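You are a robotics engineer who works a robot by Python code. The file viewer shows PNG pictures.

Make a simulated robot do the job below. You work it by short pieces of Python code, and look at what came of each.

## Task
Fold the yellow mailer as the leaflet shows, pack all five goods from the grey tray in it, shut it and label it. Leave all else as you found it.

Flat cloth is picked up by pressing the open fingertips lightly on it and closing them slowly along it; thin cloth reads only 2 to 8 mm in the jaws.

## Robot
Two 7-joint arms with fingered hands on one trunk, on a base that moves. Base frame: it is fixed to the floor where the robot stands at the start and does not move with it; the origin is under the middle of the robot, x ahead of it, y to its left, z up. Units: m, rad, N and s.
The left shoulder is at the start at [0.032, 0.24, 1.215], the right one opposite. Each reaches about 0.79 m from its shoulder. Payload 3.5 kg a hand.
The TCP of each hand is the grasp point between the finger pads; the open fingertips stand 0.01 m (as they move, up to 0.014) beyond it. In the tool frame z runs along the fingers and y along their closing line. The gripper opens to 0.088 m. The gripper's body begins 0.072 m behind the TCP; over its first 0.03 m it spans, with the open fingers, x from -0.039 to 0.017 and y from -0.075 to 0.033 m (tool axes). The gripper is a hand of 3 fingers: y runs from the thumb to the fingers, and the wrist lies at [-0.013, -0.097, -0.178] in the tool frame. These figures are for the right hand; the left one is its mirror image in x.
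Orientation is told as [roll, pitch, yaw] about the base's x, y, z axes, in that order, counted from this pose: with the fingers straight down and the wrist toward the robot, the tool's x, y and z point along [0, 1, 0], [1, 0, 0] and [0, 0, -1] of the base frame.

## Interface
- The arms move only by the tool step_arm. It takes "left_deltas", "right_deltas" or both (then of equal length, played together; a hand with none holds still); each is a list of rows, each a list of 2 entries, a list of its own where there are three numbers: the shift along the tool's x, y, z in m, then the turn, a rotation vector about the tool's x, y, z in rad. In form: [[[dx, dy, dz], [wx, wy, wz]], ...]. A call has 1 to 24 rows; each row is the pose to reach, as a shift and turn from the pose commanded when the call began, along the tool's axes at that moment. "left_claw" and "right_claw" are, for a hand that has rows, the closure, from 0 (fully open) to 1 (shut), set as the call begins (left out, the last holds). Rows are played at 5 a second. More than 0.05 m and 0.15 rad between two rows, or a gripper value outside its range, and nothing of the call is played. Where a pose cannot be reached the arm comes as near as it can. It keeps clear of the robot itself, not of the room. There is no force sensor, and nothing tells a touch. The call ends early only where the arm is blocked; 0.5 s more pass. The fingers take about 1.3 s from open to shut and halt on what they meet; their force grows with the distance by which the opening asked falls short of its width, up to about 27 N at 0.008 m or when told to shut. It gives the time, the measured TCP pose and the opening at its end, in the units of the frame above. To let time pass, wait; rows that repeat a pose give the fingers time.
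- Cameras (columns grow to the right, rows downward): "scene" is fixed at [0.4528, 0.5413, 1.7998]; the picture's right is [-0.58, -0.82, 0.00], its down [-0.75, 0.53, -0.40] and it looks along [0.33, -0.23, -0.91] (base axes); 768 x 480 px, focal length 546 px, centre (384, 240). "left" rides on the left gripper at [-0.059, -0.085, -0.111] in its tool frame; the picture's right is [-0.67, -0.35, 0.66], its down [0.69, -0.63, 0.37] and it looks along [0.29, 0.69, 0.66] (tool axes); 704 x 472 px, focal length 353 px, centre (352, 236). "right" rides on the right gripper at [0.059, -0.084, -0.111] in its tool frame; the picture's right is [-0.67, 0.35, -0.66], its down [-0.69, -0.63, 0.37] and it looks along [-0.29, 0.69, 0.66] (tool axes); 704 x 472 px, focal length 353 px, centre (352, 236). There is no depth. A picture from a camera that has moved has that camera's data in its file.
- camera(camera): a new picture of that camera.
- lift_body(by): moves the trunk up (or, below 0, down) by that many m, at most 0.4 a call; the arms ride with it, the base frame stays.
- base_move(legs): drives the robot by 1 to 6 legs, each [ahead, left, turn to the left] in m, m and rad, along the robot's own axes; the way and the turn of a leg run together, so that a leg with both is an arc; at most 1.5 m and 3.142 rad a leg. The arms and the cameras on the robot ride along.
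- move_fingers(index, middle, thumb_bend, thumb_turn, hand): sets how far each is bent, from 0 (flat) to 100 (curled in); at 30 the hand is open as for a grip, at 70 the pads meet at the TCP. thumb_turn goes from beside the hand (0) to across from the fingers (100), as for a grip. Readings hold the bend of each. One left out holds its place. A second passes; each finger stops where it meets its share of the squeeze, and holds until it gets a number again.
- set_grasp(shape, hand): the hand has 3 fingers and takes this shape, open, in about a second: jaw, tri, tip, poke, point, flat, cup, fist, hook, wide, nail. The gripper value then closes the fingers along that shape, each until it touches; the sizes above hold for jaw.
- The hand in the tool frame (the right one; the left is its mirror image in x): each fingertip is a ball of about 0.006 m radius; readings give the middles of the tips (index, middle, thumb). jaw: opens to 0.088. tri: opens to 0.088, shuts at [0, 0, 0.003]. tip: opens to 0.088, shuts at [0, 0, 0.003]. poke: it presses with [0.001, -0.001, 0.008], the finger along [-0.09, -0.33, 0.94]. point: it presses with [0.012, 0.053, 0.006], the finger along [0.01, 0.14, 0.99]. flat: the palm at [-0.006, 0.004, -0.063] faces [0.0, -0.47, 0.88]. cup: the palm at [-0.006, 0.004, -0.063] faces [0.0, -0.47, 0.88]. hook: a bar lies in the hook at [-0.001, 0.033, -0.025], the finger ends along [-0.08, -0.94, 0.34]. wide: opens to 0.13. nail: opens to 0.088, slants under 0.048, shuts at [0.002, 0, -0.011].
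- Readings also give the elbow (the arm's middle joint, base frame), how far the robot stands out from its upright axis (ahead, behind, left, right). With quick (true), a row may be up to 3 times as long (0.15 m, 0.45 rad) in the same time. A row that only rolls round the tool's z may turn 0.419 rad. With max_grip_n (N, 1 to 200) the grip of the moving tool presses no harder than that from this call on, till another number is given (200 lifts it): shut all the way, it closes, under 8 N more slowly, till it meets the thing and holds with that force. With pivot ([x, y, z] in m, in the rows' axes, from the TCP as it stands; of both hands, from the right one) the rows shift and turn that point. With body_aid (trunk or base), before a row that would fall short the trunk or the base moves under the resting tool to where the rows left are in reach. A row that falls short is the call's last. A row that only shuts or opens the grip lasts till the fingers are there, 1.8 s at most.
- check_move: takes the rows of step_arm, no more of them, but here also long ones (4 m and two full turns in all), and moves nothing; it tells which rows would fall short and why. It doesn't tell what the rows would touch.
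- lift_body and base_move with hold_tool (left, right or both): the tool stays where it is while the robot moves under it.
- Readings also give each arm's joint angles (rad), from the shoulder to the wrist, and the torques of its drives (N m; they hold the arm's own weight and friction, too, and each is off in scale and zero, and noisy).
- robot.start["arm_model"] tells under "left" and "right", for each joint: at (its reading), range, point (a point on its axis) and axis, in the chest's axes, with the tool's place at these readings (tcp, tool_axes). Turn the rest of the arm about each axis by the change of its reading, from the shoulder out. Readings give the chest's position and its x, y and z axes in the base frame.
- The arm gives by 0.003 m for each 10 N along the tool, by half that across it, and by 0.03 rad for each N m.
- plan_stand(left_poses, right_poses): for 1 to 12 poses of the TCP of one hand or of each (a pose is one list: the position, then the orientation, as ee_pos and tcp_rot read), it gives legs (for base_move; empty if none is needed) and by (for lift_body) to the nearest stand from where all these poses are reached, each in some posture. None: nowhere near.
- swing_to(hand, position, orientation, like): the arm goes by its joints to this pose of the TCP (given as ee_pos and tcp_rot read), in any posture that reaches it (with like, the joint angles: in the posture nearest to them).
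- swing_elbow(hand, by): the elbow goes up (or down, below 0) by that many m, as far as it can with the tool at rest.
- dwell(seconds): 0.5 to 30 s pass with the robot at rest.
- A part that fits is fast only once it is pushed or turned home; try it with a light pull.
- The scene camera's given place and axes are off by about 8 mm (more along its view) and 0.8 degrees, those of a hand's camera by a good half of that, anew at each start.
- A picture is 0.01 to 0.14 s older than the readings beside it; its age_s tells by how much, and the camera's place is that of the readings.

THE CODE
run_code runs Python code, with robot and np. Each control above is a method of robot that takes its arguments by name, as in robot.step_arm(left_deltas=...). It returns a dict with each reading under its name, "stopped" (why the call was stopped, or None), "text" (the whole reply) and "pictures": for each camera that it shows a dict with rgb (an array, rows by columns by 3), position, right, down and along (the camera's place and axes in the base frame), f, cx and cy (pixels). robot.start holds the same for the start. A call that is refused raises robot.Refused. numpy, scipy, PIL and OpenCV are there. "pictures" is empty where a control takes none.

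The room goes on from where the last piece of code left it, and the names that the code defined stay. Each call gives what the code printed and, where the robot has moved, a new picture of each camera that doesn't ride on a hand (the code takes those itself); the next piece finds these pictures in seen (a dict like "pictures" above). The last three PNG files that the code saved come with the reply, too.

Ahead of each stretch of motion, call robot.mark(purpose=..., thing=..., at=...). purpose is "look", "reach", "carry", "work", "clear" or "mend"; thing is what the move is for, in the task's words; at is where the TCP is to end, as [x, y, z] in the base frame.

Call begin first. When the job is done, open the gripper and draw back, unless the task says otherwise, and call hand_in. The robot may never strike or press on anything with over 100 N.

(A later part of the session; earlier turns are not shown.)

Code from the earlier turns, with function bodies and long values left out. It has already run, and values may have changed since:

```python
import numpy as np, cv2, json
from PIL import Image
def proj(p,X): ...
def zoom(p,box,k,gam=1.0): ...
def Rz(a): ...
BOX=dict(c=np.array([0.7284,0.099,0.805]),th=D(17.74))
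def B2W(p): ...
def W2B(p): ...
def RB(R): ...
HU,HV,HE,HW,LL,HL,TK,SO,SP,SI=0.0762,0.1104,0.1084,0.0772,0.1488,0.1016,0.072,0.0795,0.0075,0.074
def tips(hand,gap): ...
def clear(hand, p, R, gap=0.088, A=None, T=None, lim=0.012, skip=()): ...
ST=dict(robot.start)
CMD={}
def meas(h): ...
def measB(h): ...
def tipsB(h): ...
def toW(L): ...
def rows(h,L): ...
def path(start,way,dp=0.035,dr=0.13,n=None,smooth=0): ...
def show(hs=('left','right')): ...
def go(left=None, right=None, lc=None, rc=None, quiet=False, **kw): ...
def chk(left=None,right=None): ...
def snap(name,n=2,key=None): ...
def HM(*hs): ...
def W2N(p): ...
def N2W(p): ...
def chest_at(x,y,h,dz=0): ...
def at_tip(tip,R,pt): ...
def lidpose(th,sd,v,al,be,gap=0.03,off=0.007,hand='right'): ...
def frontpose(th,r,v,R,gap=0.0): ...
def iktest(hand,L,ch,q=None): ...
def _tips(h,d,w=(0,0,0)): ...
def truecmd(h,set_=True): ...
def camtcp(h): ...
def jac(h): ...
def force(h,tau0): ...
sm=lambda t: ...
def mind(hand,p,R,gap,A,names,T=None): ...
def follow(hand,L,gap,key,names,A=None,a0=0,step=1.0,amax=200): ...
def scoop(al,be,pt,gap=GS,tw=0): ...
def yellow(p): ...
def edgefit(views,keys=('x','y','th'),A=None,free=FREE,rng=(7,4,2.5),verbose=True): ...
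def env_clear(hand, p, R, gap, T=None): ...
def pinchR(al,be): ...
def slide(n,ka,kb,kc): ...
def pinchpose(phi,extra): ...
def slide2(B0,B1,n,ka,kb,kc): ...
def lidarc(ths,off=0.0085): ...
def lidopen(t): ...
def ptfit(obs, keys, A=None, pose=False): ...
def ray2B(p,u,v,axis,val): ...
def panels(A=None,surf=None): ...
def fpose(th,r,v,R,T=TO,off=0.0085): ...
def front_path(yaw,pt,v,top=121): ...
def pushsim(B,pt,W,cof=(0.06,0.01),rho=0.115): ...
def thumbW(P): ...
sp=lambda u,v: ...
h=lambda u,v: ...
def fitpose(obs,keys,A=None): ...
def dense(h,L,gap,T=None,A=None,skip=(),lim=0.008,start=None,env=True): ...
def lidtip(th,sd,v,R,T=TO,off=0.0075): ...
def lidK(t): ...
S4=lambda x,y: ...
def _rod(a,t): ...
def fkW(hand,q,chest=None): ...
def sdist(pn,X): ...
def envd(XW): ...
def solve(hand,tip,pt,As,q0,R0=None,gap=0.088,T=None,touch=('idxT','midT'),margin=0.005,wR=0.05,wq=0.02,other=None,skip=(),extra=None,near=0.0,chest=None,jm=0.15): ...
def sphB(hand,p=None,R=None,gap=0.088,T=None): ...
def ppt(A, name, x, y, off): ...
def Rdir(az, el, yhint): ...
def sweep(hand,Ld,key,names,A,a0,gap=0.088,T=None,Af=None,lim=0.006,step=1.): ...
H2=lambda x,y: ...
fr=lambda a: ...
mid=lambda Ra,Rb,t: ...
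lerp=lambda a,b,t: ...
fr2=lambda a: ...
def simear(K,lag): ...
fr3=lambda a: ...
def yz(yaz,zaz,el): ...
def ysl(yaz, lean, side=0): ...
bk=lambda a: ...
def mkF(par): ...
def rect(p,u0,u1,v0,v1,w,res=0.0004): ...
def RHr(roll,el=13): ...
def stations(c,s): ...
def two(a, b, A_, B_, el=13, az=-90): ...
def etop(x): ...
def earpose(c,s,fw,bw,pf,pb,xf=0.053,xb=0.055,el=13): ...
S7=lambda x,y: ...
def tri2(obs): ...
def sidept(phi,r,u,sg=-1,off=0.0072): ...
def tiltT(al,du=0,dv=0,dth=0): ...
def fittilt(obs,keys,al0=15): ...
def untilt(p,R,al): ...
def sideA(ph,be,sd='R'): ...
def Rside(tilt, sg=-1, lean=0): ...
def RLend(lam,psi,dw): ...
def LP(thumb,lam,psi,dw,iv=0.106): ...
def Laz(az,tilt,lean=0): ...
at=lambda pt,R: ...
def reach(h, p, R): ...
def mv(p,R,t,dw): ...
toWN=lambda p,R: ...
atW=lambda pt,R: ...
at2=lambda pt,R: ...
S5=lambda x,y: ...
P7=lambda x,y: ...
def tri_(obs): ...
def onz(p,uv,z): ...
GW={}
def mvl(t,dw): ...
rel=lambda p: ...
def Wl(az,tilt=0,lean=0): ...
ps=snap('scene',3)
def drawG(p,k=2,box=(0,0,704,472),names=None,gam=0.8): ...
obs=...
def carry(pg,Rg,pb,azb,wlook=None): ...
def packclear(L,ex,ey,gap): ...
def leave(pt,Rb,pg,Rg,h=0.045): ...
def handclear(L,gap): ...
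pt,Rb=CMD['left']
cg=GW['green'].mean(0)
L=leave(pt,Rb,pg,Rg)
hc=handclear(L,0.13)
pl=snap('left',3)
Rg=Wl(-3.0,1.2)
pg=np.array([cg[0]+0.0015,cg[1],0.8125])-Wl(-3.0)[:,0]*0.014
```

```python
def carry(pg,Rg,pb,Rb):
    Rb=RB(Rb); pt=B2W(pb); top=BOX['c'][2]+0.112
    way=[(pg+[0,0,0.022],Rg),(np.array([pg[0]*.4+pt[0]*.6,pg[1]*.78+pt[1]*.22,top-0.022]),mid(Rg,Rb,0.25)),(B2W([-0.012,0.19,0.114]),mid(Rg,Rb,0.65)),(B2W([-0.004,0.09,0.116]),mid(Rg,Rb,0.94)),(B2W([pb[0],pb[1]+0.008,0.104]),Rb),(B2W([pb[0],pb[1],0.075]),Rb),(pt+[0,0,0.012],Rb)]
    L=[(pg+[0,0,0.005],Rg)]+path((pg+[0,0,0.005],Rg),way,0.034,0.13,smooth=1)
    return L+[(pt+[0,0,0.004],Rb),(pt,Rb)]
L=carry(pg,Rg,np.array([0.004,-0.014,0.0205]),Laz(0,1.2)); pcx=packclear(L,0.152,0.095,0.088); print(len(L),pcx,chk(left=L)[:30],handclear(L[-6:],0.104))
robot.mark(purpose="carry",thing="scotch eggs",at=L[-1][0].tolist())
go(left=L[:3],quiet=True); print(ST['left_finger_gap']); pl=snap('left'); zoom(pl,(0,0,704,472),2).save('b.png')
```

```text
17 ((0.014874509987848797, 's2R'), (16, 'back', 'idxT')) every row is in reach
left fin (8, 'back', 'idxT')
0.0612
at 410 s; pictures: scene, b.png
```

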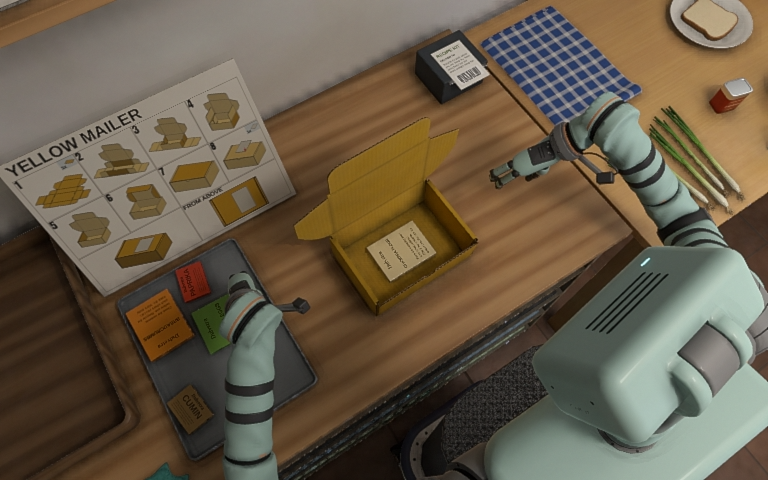

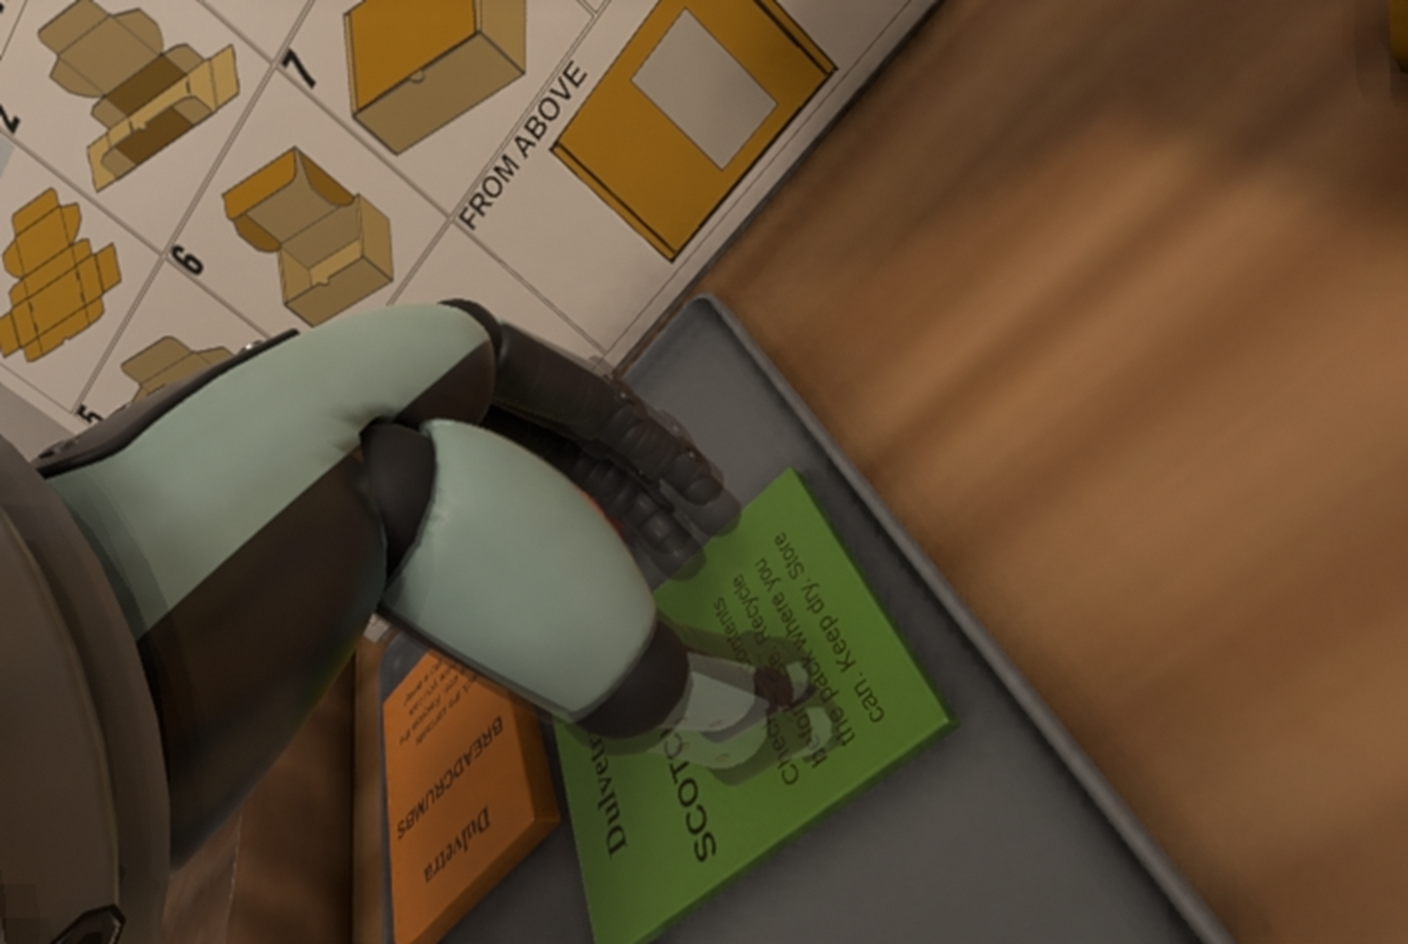

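```python
import inspect
ps=snap('scene',3); pl=snap('left',3)
print(type(ps), ps.keys() if isinstance(ps,dict) else None)
zoom(ps,(110,225,330,470),5,0.8).save('a.png')
zoom(pl,(0,0,704,472),2,0.8).save('b.png')
Image.fromarray(np.asarray(ps['rgb']).astype(np.uint8)).resize((1536,960)).save('c.png')
print(meas('left') if callable(meas) else None)
print({k:v for k,v in ST.items() if k not in ('pictures','text')} if isinstance(ST,dict) else ST)
```

```text
<class 'dict'> dict_keys(['position', 'right', 'down', 'along', 'f', 'cx', 'cy', 'age_s', 'rgb', 'name'])
(array([0.8332, 0.5619, 0.8617]), array([[ 0.05  ,  0.9986,  0.019 ],
       [ 0.9988, -0.05  ,  0.    ],
       [ 0.001 ,  0.019 , -0.9998]]))
{'stopped': None, 'time_s': 408.1, 'left_ee_pos': [0.8332, 0.5619, 0.8617], 'left_tcp_rot': [0.001, -0.019, -0.05], 'left_finger_gap': 0.0612, 'left_shape': 'wide', 'left_bend': [43.0, 47.0, 40.0, 99.0], 'left_fingertips': [[-0.0053, 0.0356, 0.003], [0.0096, 0.0307, 0.003], [0.001, -0.0366, 0.0032]], 'left_joint angles': [0.55, 0.796, -0.152, 1.988, 1.164, -1.813, 1.108], 'left_joint torques': [8.76, 7.06, 4.48, 3.03, -0.15, 0.15, 0.04], 'left_elbow': [0.5132, 0.7224, 0.9181], 'right_ee_pos': [0.7249, 0.0548, 0.9322], 'right_tcp_rot': [-0.177, -0.082, 1.186], 'right_finger_gap': 0.0495, 'right_shape': 'jaw', 'right_bend': [48.0, 48.0, 47.0, 100.0], 'right_fingertips': [[0.005, 0.0301, 0.0036], [-0.0098, 0.0307, 0.0027], [-0.0001, -0.0305, 0.0025]], 'right_joint angles': [0.546, 0.756, 0.075, 2.15, 1.96, -1.981, 0.115], 'right_joint torques': [9.72, 5.6, 3.07, 1.37, 0.16, 0.3, 0.05], 'right_elbow': [0.4717, -0.1431, 0.9197], 'trunk travel left (down, up)': [-0.192, 0.262], 'robot x, y, heading': [0.2854, 0.2952, -0.05], 'stands out': [0.592, 0.251, 0.513, 0.507], 'chest position':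 [0.314, 0.2973, 1.1138], 'chest axes': [[0.9819, -0.0486, -0.1832], [0.0494, 0.9988, 0.0002], [0.183, -0.0093, 0.9831]], 'arm_model': {'left': {'at': [0.02932, -0.12654, -0.12357, 2.43229, 0.57823, -2.17712, 0.75189], 'range': [[-1.15192, 2.96706], [-0.40143, 2.56563], [-2.56563, 2.56563], [0.03491, 2.51327], [-2.86234, 2.86234], [-2.86234, 2.86234], [-3.00197, 3.00197]], 'point': [[0.038, 0.1728, 0.0011], [0.0386, 0.2402, 0.0011], [0.0411, 0.2288, -0.0885], [0.0757, 0.1984, -0.2962], [0.155, 0.1942, -0.2423], [0.2762, 0.1962, -0.0904], [0.3124, 0.1962, -0.1317]], 'axis': [[0.0005, -0.9553, -0.2957], [0.9995, -0.0087, 0.0297], [-0.0283, 0.1262, 0.9916], [-0.1354, -0.9833, 0.1213], [-0.6235, -0.0105, -0.7817], [-0.7744, -0.6325, -0.0136], [-0.6589, -0.0001, 0.7522]], 'slides': [False, False, False, False, False, False, False], 'tcp': [0.3859, 0.1836, -0.2606], 'tool_axes': [[0.0, 1.0, 0.0002], [0.9973, 0.0, 0.0735], [0.0735, 0.0002, -0.9973]]}, 'right': {'at': [0.4564, -0.07575, -0.1967, 2.02371, 0.59359, -2.21517, 1.03655], 'range': [[-1.15192, 2.96706], [-0.40143, 2.56563], [-2.56563, 2.56563], [0.03491, 2.51327], [-2.86234, 2.86234], [-2.86234, 2.86234], [-3.00197, 3.00197]], 'point': [[0.038, -0.1732, 0.0011], [0.0468, -0.24, 0.003], [0.0839, -0.2306, -0.0788], [0.1952, -0.1994, -0.2575], [0.2698, -0.1705, -0.2047], [0.3831, -0.1233, -0.0539], [0.4193, -0.1234, -0.0953]], 'axis': [[-0.0005, -0.9554, 0.2954], [-0.897, -0.1302, -0.4225], [0.4114, 0.1039, -0.9055], [0.3339, -0.9416, 0.0437], [0.5826, 0.2426, 0.7757], [0.89, -0.4414, 0.1145], [0.6586, -0.0004, -0.7525]], 'slides': [False, False, False, False, False, False, False], 'tcp': [0.4927, -0.1107, -0.2242], 'tool_axes': [[0.0005, 1.0, -0.0001], [0.9973, -0.0005, 0.0731], [0.0731, -0.0002, -0.9973]]}}, "left joints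 allow a turn about the tool's z of": [2.618, -2.618], "right joints allow a turn about the tool's z of": [1.571, -4.189], 'taken': ''}
at 410 s; pictures: a.png, b.png, c.png
```

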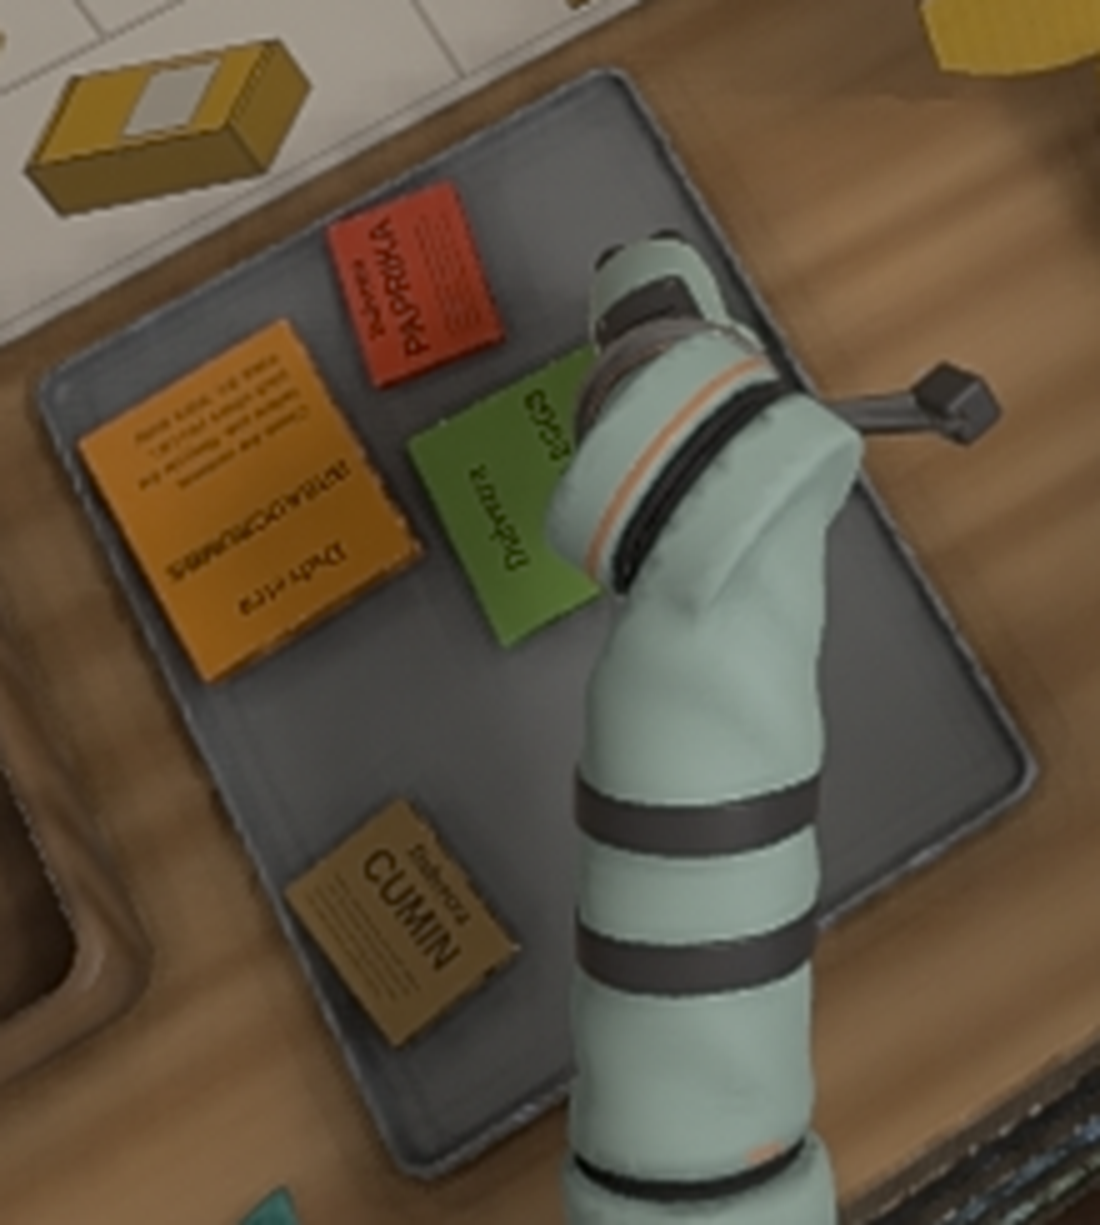

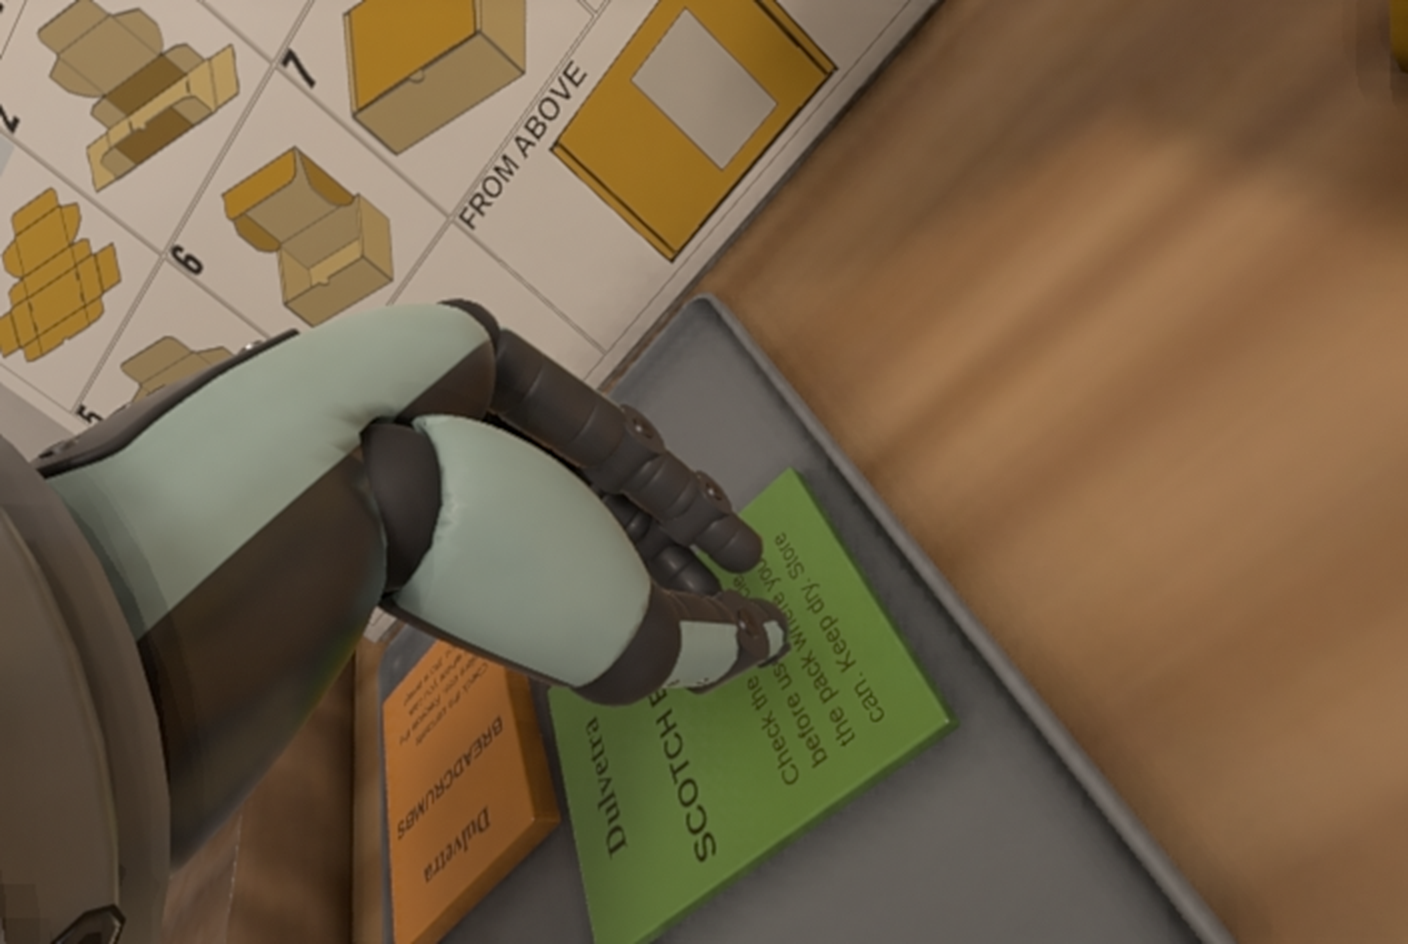

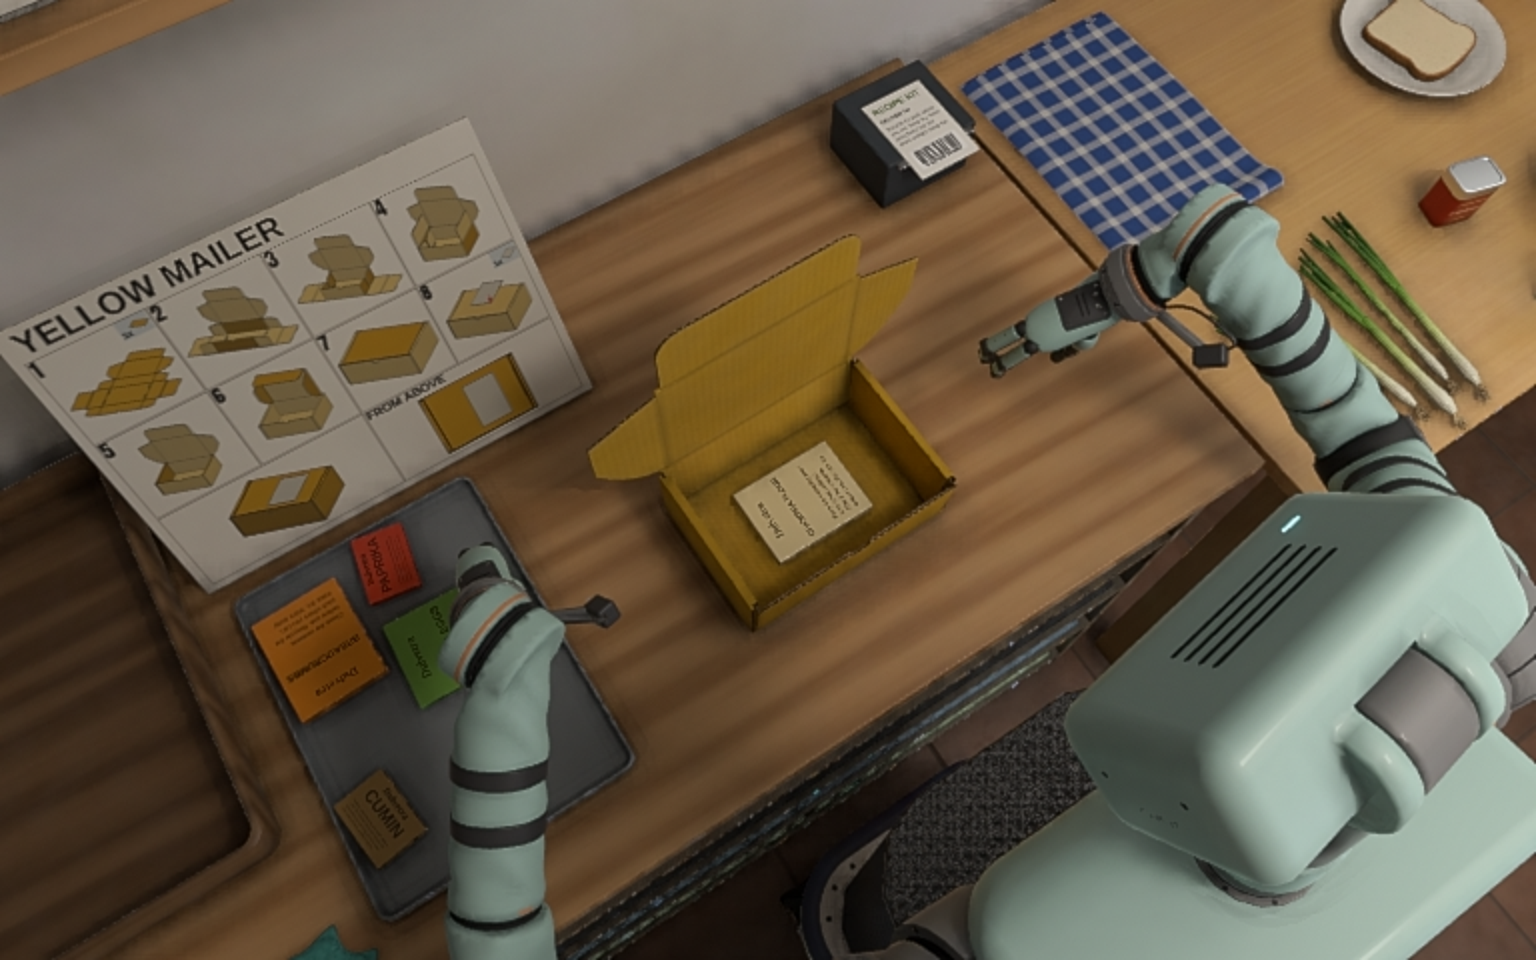

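```python
zoom(pl,(250,210,520,472),5,0.7).save('a.png')
S5_=lambda x,y:(110+x/5-0.5,225+y/5-0.5)
for z in (0.811,0.813):
    print(z,[onz(ps,S5_(*q),z).round(4) for q in [(408,438),(506,648)]],[onz(pl,(q[0]/2-.5,q[1]/2-.5),z).round(4) for q in [(791,468),(950,719),(547,688)]])
print(S5(408,438) if callable(S5) else S5)
```

```text
(obs)
0.811 [array([0.9013, 0.6699, 0.811 ]), array([0.8091, 0.6778, 0.811 ])] [array([0.8905, 0.5463, 0.811 ]), array([0.8022, 0.5537, 0.811 ]), array([0.9033, 0.6696, 0.811 ])]
0.813 [array([0.9003, 0.6697, 0.813 ]), array([0.8084, 0.6775, 0.813 ])] [array([0.8887, 0.5459, 0.813 ]), array([0.8014, 0.5532, 0.813 ]), array([0.9013, 0.6677, 0.813 ])]
(191.6, 312.6)
at 410 s; pictures: a.png
```

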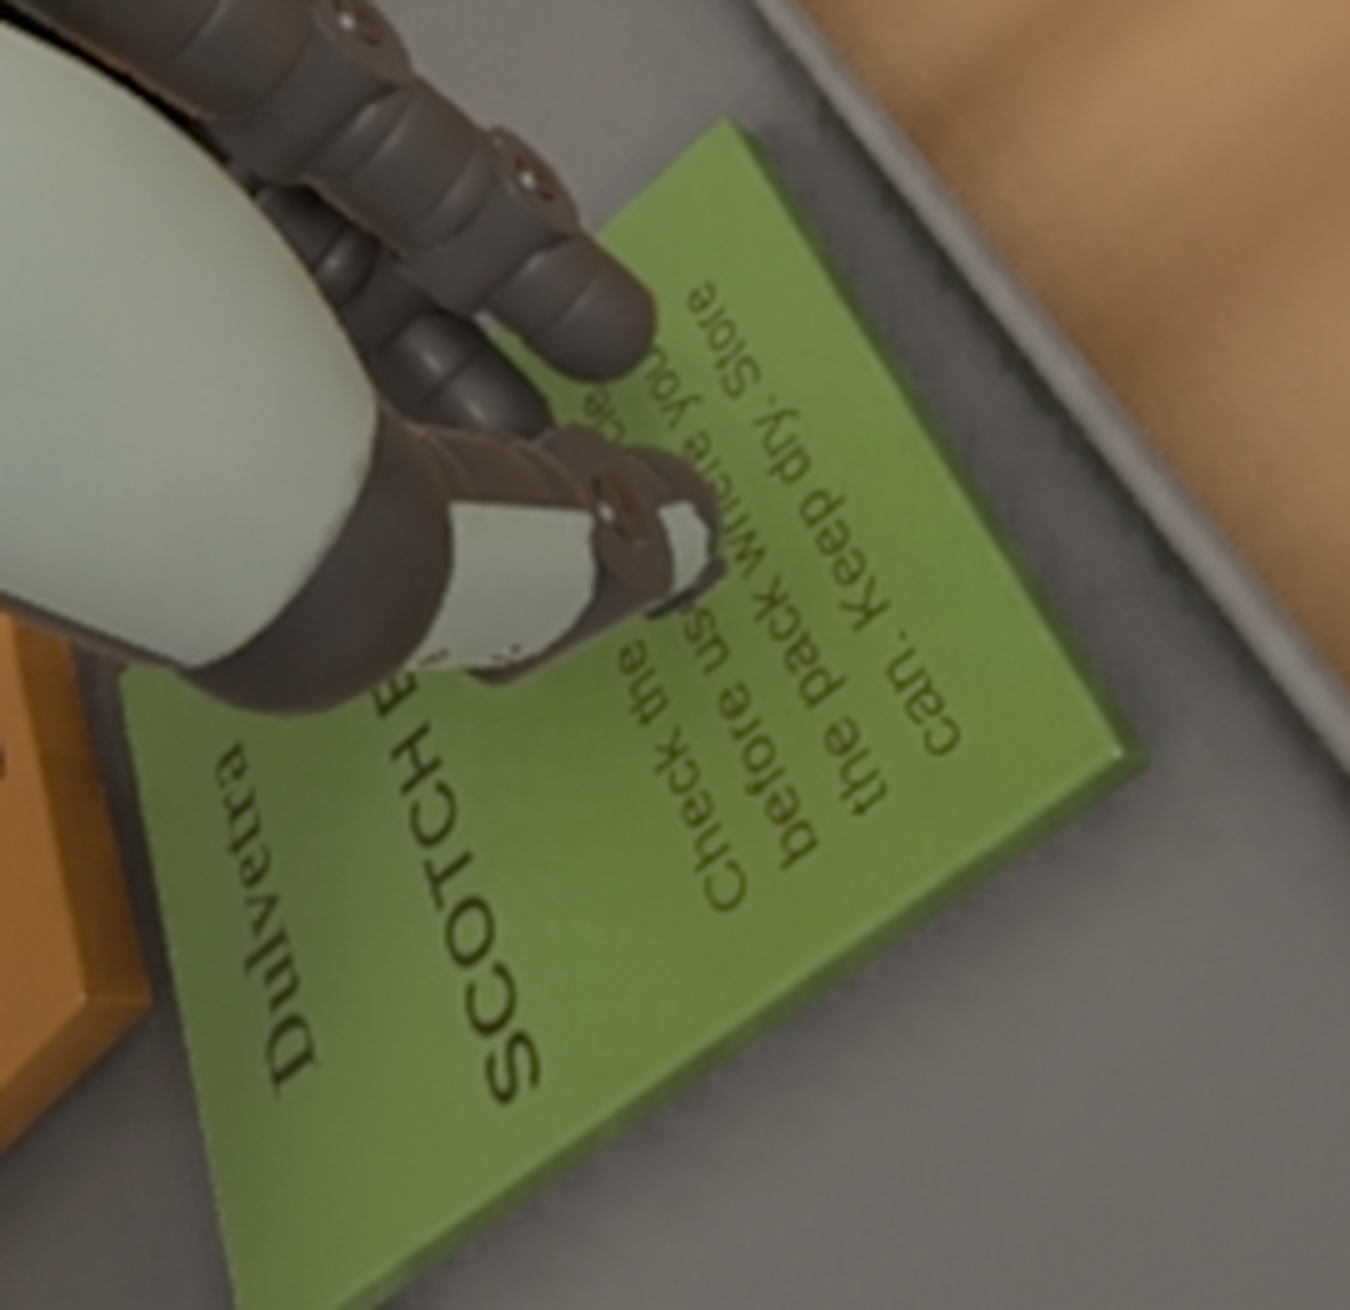

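```python
Z=lambda x,y:(250+x/5-0.5,210+y/5-0.5)
def thick(p,t,b,zf):
    B=onz(p,b,zf)
    hs=np.linspace(0,0.03,301); e=[np.linalg.norm(proj(p,B+[0,0,h])-np.array(t)) for h in hs]; i=int(np.argmin(e)); return B.round(4),hs[i],e[i]
for zf in (0.8045,0.8057):
    print(thick(pl,Z(1117,750),Z(1147,763),zf), thick(pl,Z(726,117),Z(757,148),zf), thick(pl,Z(86,1000),Z(148,1000),zf))
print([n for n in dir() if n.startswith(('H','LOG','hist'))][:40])
print(type(H2))
for g in (0.13,0.11,0.1,0.089,0.07,0.05): print(g,np.round(tips('left',g),4).tolist())
```

```text
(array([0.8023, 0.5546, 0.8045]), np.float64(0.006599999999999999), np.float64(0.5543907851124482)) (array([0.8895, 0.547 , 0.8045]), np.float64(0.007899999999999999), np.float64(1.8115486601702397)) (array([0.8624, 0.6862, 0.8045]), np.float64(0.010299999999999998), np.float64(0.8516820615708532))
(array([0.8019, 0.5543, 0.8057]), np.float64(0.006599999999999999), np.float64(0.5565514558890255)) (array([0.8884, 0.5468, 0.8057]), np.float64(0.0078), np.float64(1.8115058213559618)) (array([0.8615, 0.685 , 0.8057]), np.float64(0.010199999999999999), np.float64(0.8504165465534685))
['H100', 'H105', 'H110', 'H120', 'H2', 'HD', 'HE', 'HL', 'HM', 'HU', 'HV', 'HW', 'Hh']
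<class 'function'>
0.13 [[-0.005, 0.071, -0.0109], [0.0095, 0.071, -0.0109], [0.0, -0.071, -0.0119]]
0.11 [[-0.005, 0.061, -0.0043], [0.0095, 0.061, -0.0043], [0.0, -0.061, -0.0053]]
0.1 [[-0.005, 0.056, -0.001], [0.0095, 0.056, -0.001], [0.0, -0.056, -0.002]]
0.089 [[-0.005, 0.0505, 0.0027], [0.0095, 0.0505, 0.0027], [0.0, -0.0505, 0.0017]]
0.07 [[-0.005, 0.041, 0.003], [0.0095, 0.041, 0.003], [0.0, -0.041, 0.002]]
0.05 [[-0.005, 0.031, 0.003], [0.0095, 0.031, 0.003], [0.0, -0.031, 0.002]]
at 410 s; pictures: none, as the robot has not moved
```

```python
GW['green']=np.array([[0.8887,0.5459,0.813],[0.9005,0.6690,0.813],[0.8110,0.6772,0.813],[0.8014,0.5532,0.813]])
cg=GW['green'].mean(0); print(cg)
Rg=Laz(-4.6,0.8); pg=np.array([0.8502,0.6095,0.8125])
robot.mark(purpose='mend',thing='scotch eggs pack',at=pg.tolist())
Lw=path(CMD['left'],[(pg+[-0.004,-0.012,0.036],Rg),(pg+[0,0,0.016],Rg)],0.014,0.1,smooth=1)
print(len(Lw))
r=go(left=Lw,lc=1-0.101/0.13,max_grip_n=200)
def tipsW(r,h='left'):
    p,R=meas(h); return (p+np.array(r[h+'_fingertips'])@R.T).round(4)
print(r['left_finger_gap'],r['left_fingertips'],tipsW(r))
pl=snap('left',2)
im=zoom(pl,(200,180,560,472),4,0.7)
from PIL import ImageDraw
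d=ImageDraw.Draw(im)
def mk(X,c):
    u=(proj(pl,X)+0.5-[200,180])*4; d.ellipse([u[0]-5,u[1]-5,u[0]+5,u[1]+5],outline=c,width=2)
for X in GW['green']: mk(X,'blue')
for X in GW['red']: mk(X,'white')
for X in tipsW(r): mk(X,'red'); mk([X[0],X[1],0.813],'yellow')
im.save('a.png')
```

```text
[0.8504 0.6113 0.813 ]
5
t 411.5 ["left joints allow a turn about the tool's z of: [4.712, -2.618]"]
left B [0.0683 0.3399 0.0246] err mm [-1.  -0.3 -0.5] deg [-0.1  0.4  0.2] gap 0.0959 bend [27.0, 26.0, 11.0, 99.0] q [ 0.48  0.81 -0.08  1.83  1.13 -1.6   0.84]
0.0959 [[-0.0047, 0.0535, 0.0015], [0.0091, 0.0561, 0.0], [-0.0004, -0.0563, -0.0023]] [[0.9022 0.6004 0.8269]
 [0.9058 0.614  0.8284]
 [0.793  0.6131 0.8299]]
at 411 s; pictures: scene, a.png
```

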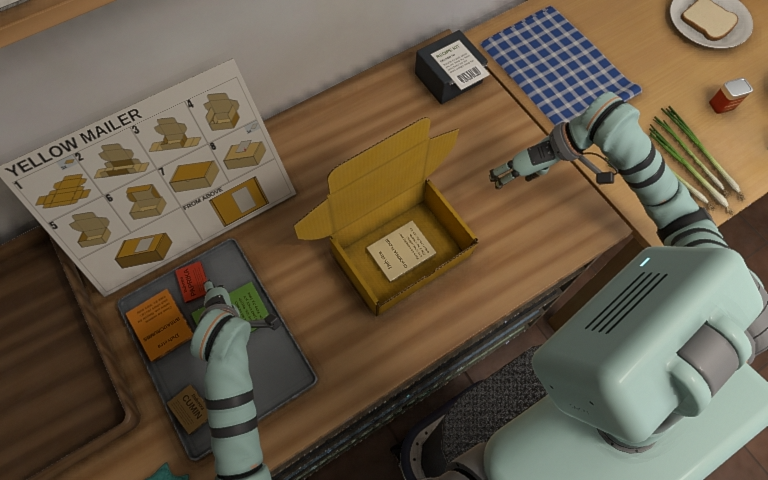

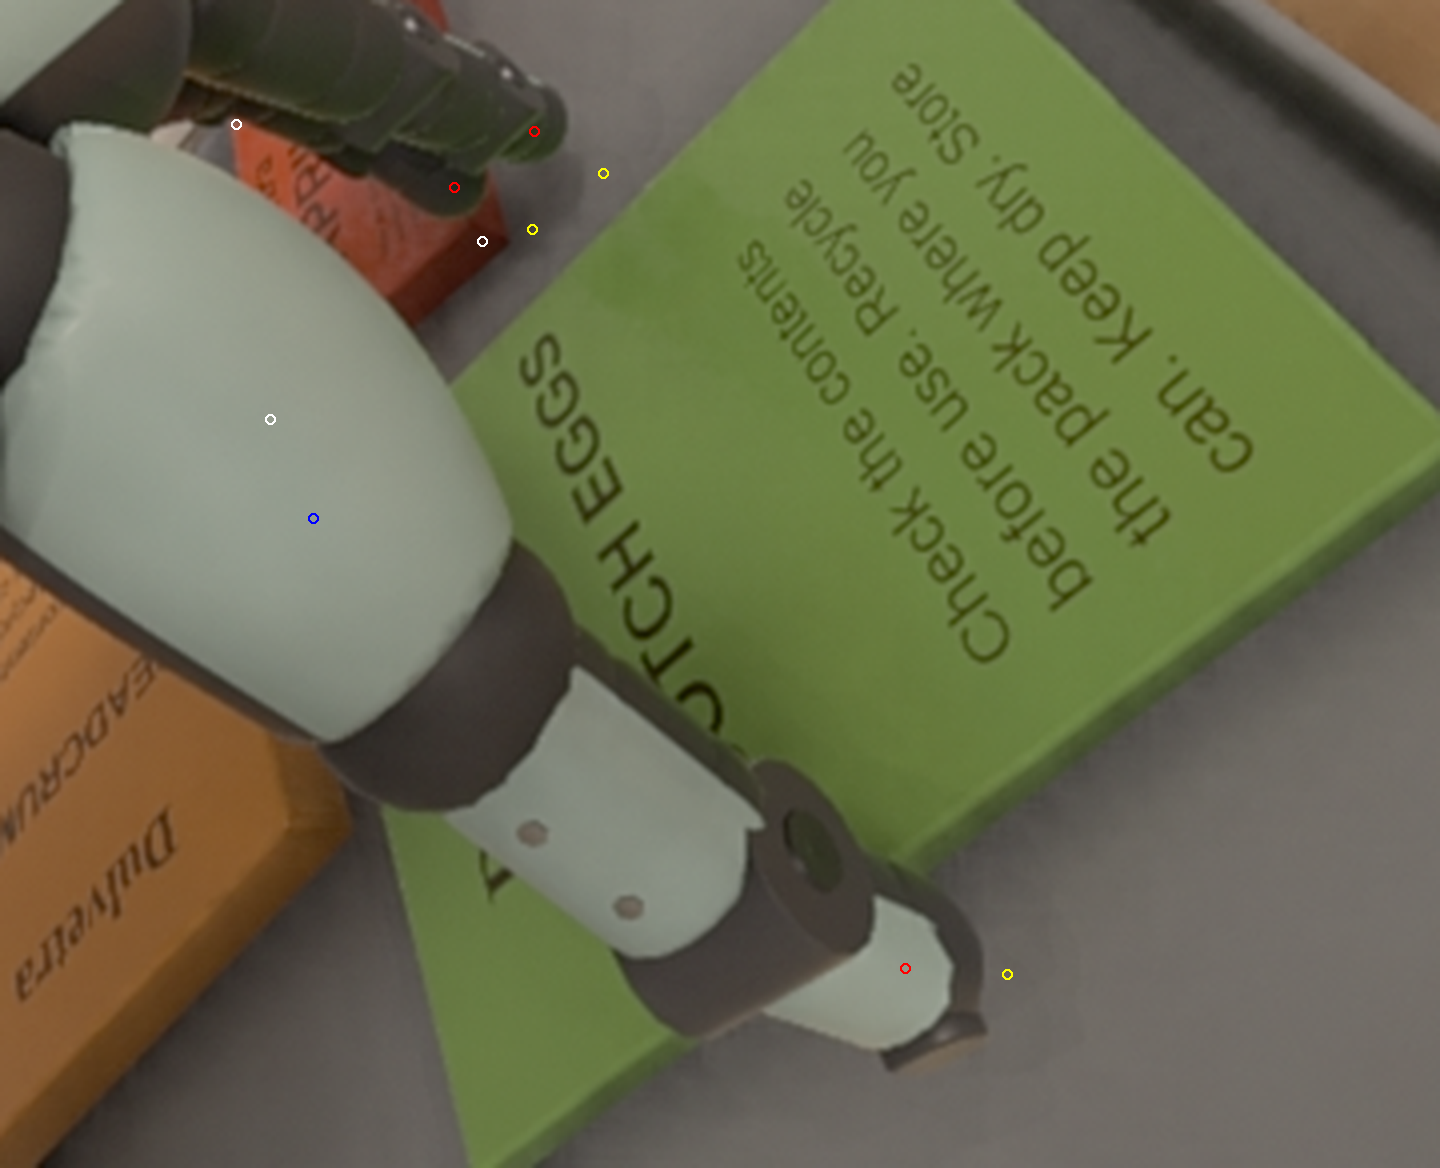

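```python
Rg=Laz(-4.6,1.3); pg=np.array([0.8518,0.6095,0.8128])
r=go(left=[(pg+[0,0,0.007],Rg),(pg+[0,0,0.002],Rg),(pg,Rg)],quiet=True)
print(r['left_finger_gap'],r['left_fingertips'],tipsW(r),meas('left')[0])
r=go(left=[(pg,Rg)],lc=1.0,max_grip_n=9)
print(r['left_finger_gap'],r['left_fingertips'],tipsW(r),meas('left')[0])
pl=snap('left',2)
zoom(pl,(200,180,560,472),4,0.7).save('a.png')
```

```text
0.0963 [[-0.0047, 0.0535, 0.0015], [0.0091, 0.0561, 0.0], [-0.0004, -0.0563, -0.0023]] [[0.9043 0.6002 0.8134]
 [0.9079 0.6138 0.8149]
 [0.7951 0.6129 0.8148]] [0.8513 0.609  0.8137]
t 413.6 ["left joints allow a turn about the tool's z of: [4.712, -2.618]"]
left B [0.0693 0.3393 0.0106] err mm [-1.6 -0.9  1.2] deg [-0.1  0.   0.2] gap 0.0791 bend [32.0, 32.0, 36.0, 97.0] q [ 0.46  0.78 -0.1   1.82  1.08 -1.54  0.81]
0.0791 [[-0.0043, 0.0474, 0.0029], [0.0097, 0.0473, 0.0025], [0.0005, -0.0512, 0.0007]] [[0.8972 0.6007 0.8121]
 [0.8981 0.6147 0.8125]
 [0.7992 0.613  0.8122]] [0.8502 0.6086 0.814 ]
at 414 s; pictures: scene, a.png
```

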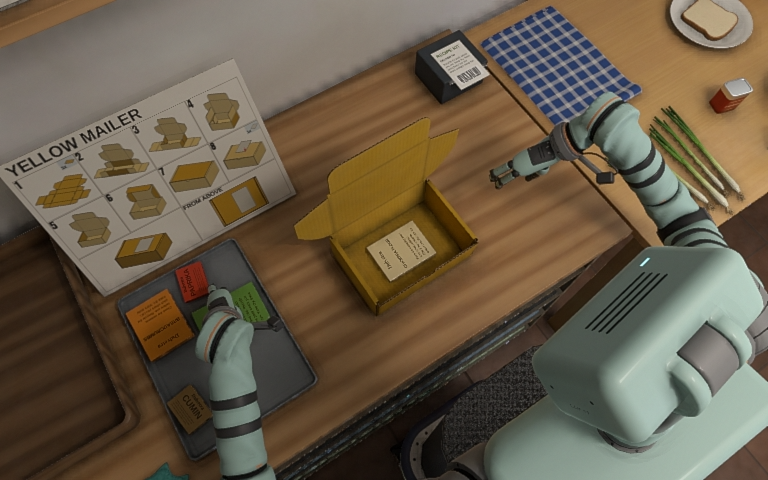

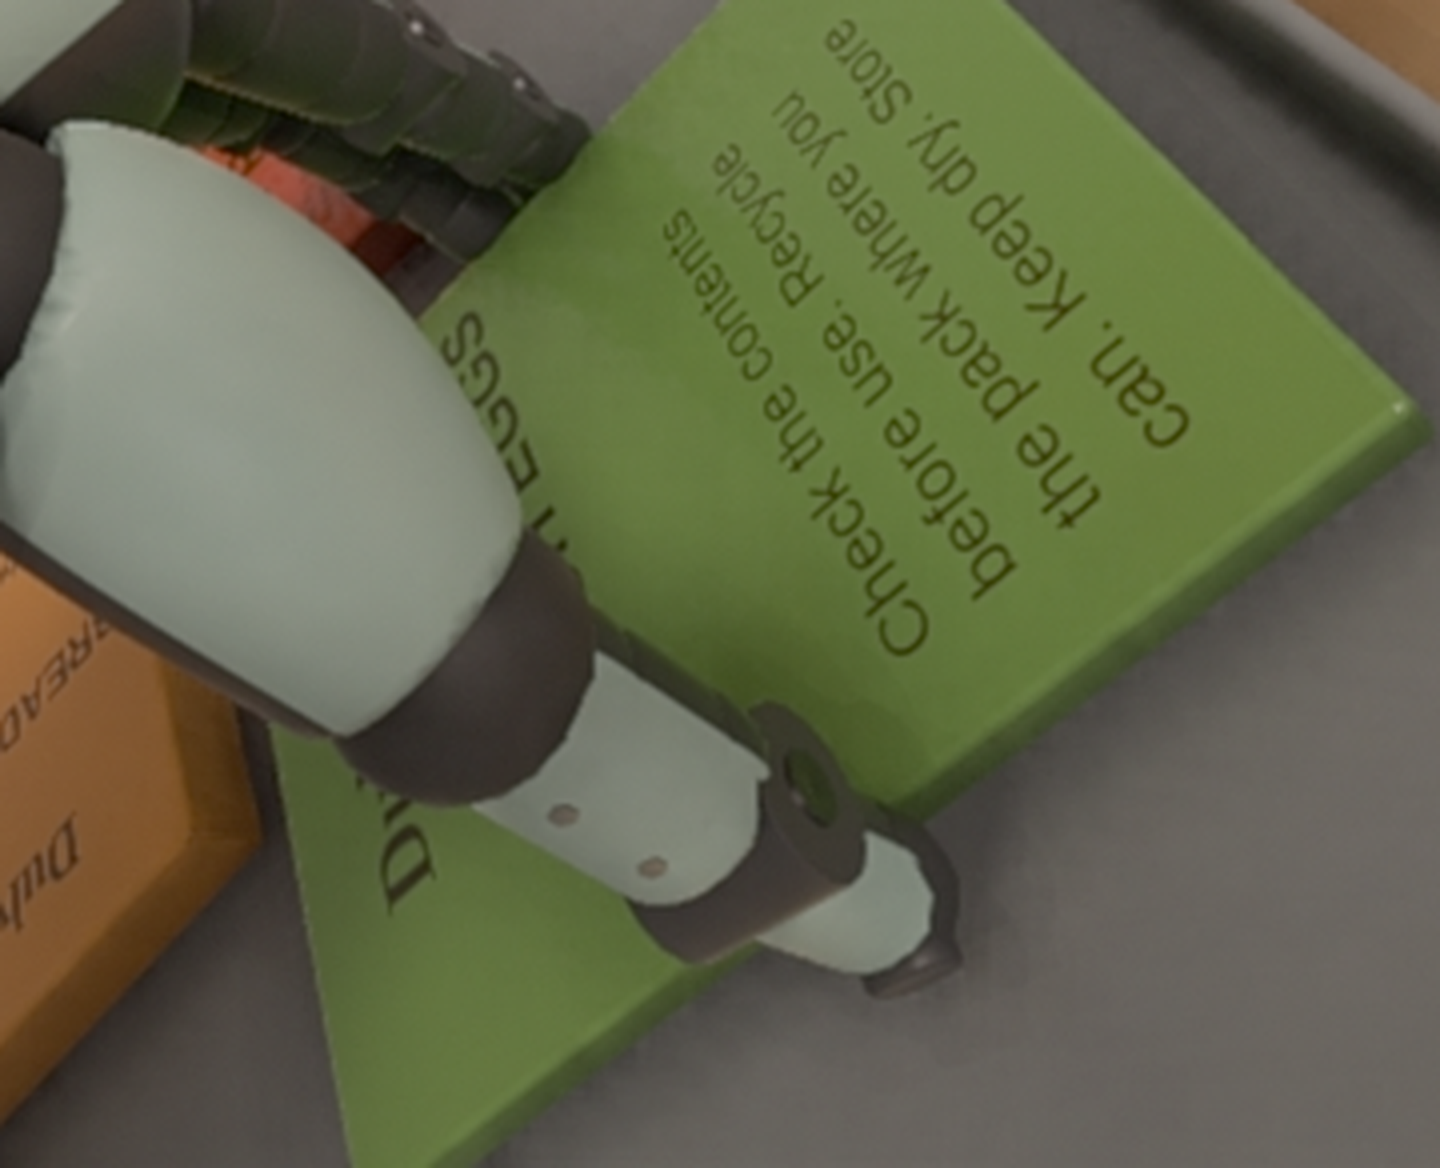

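```python
robot.mark(purpose='carry',thing='scotch eggs pack',at=B2W([0.004,0,0.021]).tolist())
r=go(left=[(pg+[0,0,h],Rg) for h in (0.001,0.0025,0.005,0.009,0.015)])
print(r['left_finger_gap'],r['left_fingertips'],tipsW(r),meas('left')[0])
pl2=snap('left',2)
zoom(pl2,(200,180,560,472),4,0.7).save('a.png')
```

```text
t 415.0 ["left joints allow a turn about the tool's z of: [4.712, -2.618]"]
left B [0.0706 0.3402 0.0256] err mm [-0.3 -0.1  1.2] deg [-0.1  0.   0.2] gap 0.0793 bend [33.0, 32.0, 36.0, 97.0] q [ 0.48  0.8  -0.09  1.84  1.12 -1.59  0.84]
0.0793 [[-0.005, 0.0459, 0.0032], [0.0096, 0.0467, 0.0034], [0.0005, -0.0512, 0.0007]] [[0.8969 0.6009 0.8268]
 [0.8989 0.6154 0.8266]
 [0.8005 0.6138 0.8272]] [0.8515 0.6094 0.829 ]
at 415 s; pictures: scene, a.png
```

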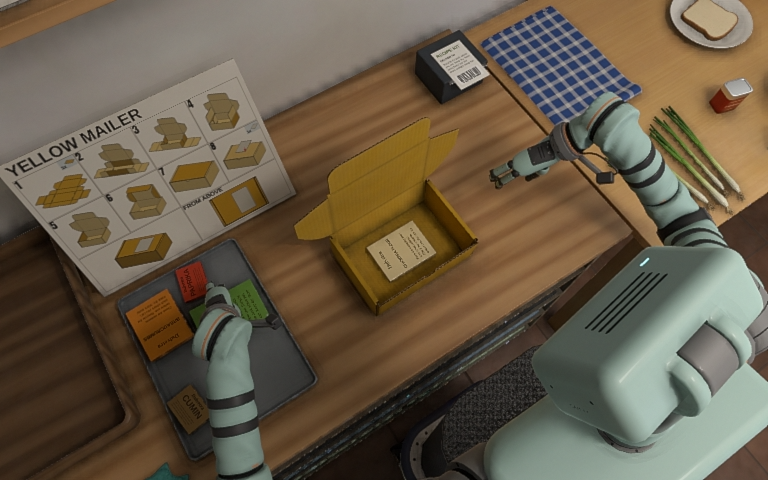

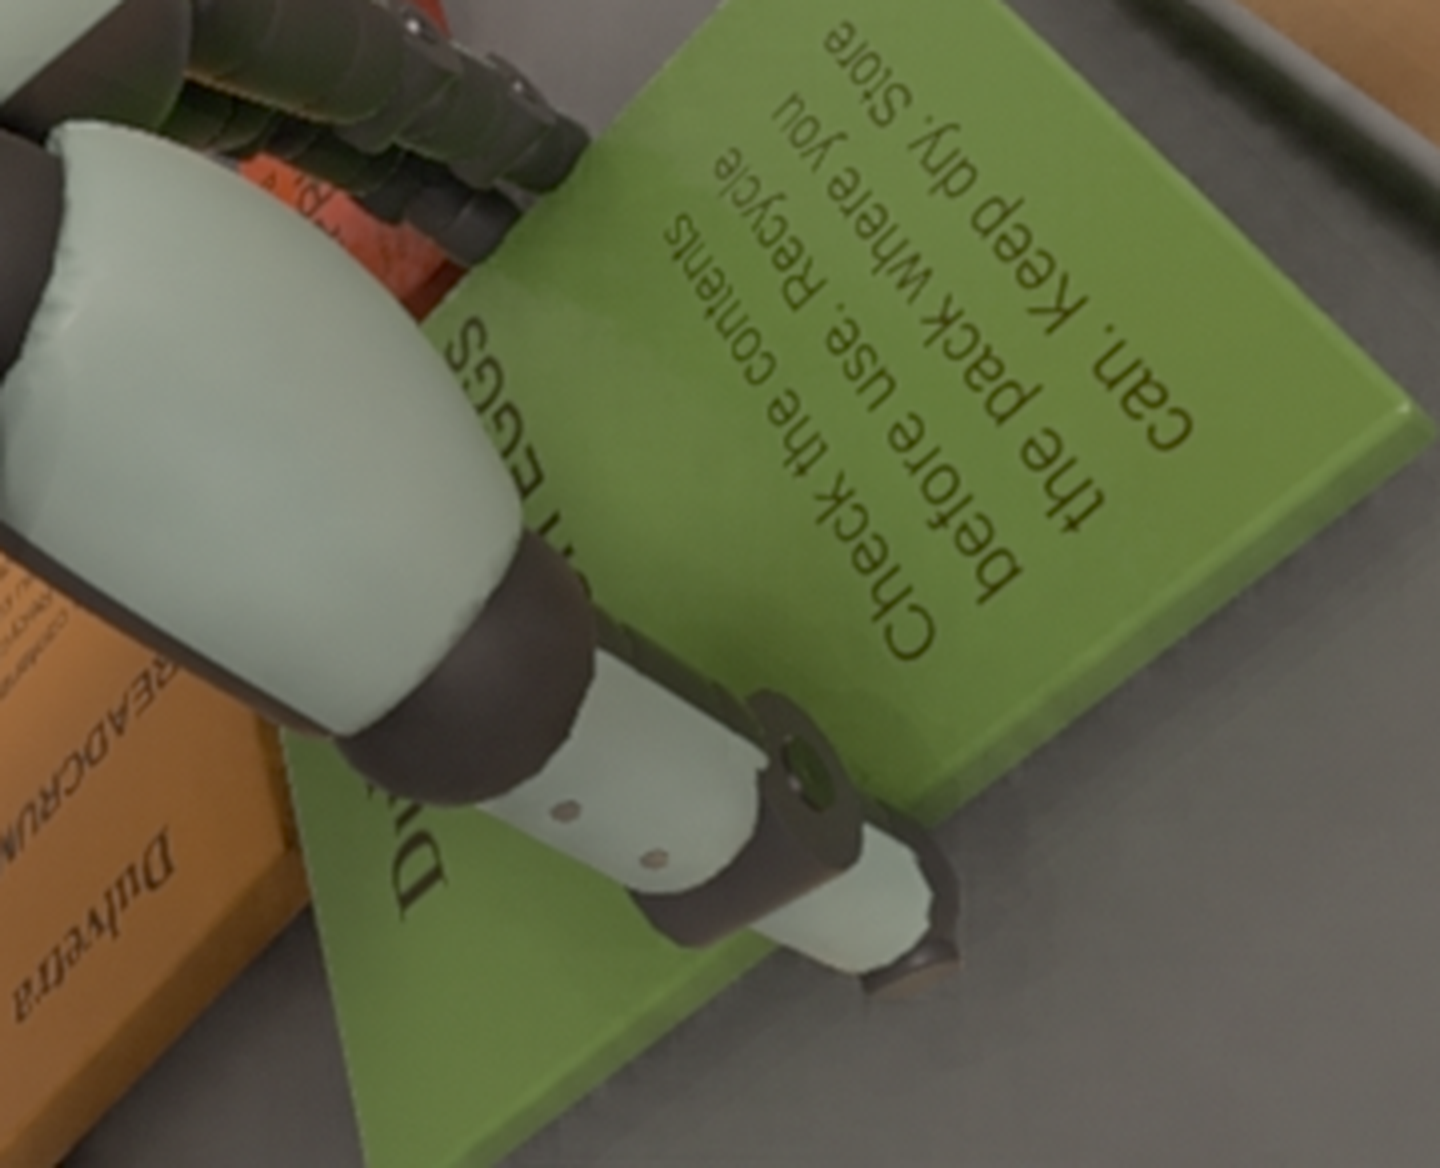

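```python
p0=pg+[0,0,0.015]
L=carry(p0-[0,0,0.005],Rg,[0.0062,-0.002,0.0202],Laz(0,1.3))[1:]
L=[(p0+[-0.001,-0.002,0.009],Rg)]+L[0:] if L[0][0][2]-p0[2]>0.015 else L
print(len(L),[np.round(l[0],3).tolist() for l in L[:4]])
pc=packclear(L,0.124,0.088,0.088); print(pc)
p3=snap('left',1)
import cv2
g1=cv2.cvtColor(np.asarray(pl2['rgb']).astype(np.uint8),cv2.COLOR_RGB2GRAY).astype(np.float32)[190:350,395:510]; g2=cv2.cvtColor(np.asarray(p3['rgb']).astype(np.uint8),cv2.COLOR_RGB2GRAY).astype(np.float32)[190:350,395:510]
sh=cv2.phaseCorrelate(g1,g2); print(sh)
if len(L)<=24 and pc[0][0]>0.003 and np.hypot(*sh[0])<1.5:
    r=go(left=L)
    print(r['left_finger_gap'],r['left_fingertips'],tipsW(r))
pl=snap('left',2)
zoom(pl,(0,0,704,472),2,0.7).save('a.png')
```

```text
17 [[0.851, 0.608, 0.837], [0.842, 0.595, 0.85], [0.828, 0.573, 0.868], [0.813, 0.549, 0.884]]
((0.021138632120102717, 's2L'), (13, 'back', 'idxT'))
((0.024219435350197216, -0.0038703838485361075), 0.9658632854620616)
t 418.8 ["left joints allow a turn about the tool's z of: [5.585, -0.698]"]
left B [ 0.0055 -0.004   0.0217] err mm [-0.8 -2.   1.5] deg [0.1 0.1 0.2] gap 0.0395 bend [56.0, 57.0, 48.0, 100.0] q [ 1.02  0.37 -0.96  1.87  1.02 -2.15  2.01]
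0.0395 [[-0.0052, 0.0223, 0.0025], [0.0093, 0.0201, 0.003], [-0.0003, -0.0313, 0.0026]] [[0.7927 0.2624 0.8231]
 [0.7911 0.277  0.8225]
 [0.7394 0.2696 0.8218]]
at 420 s; pictures: scene, a.png
```

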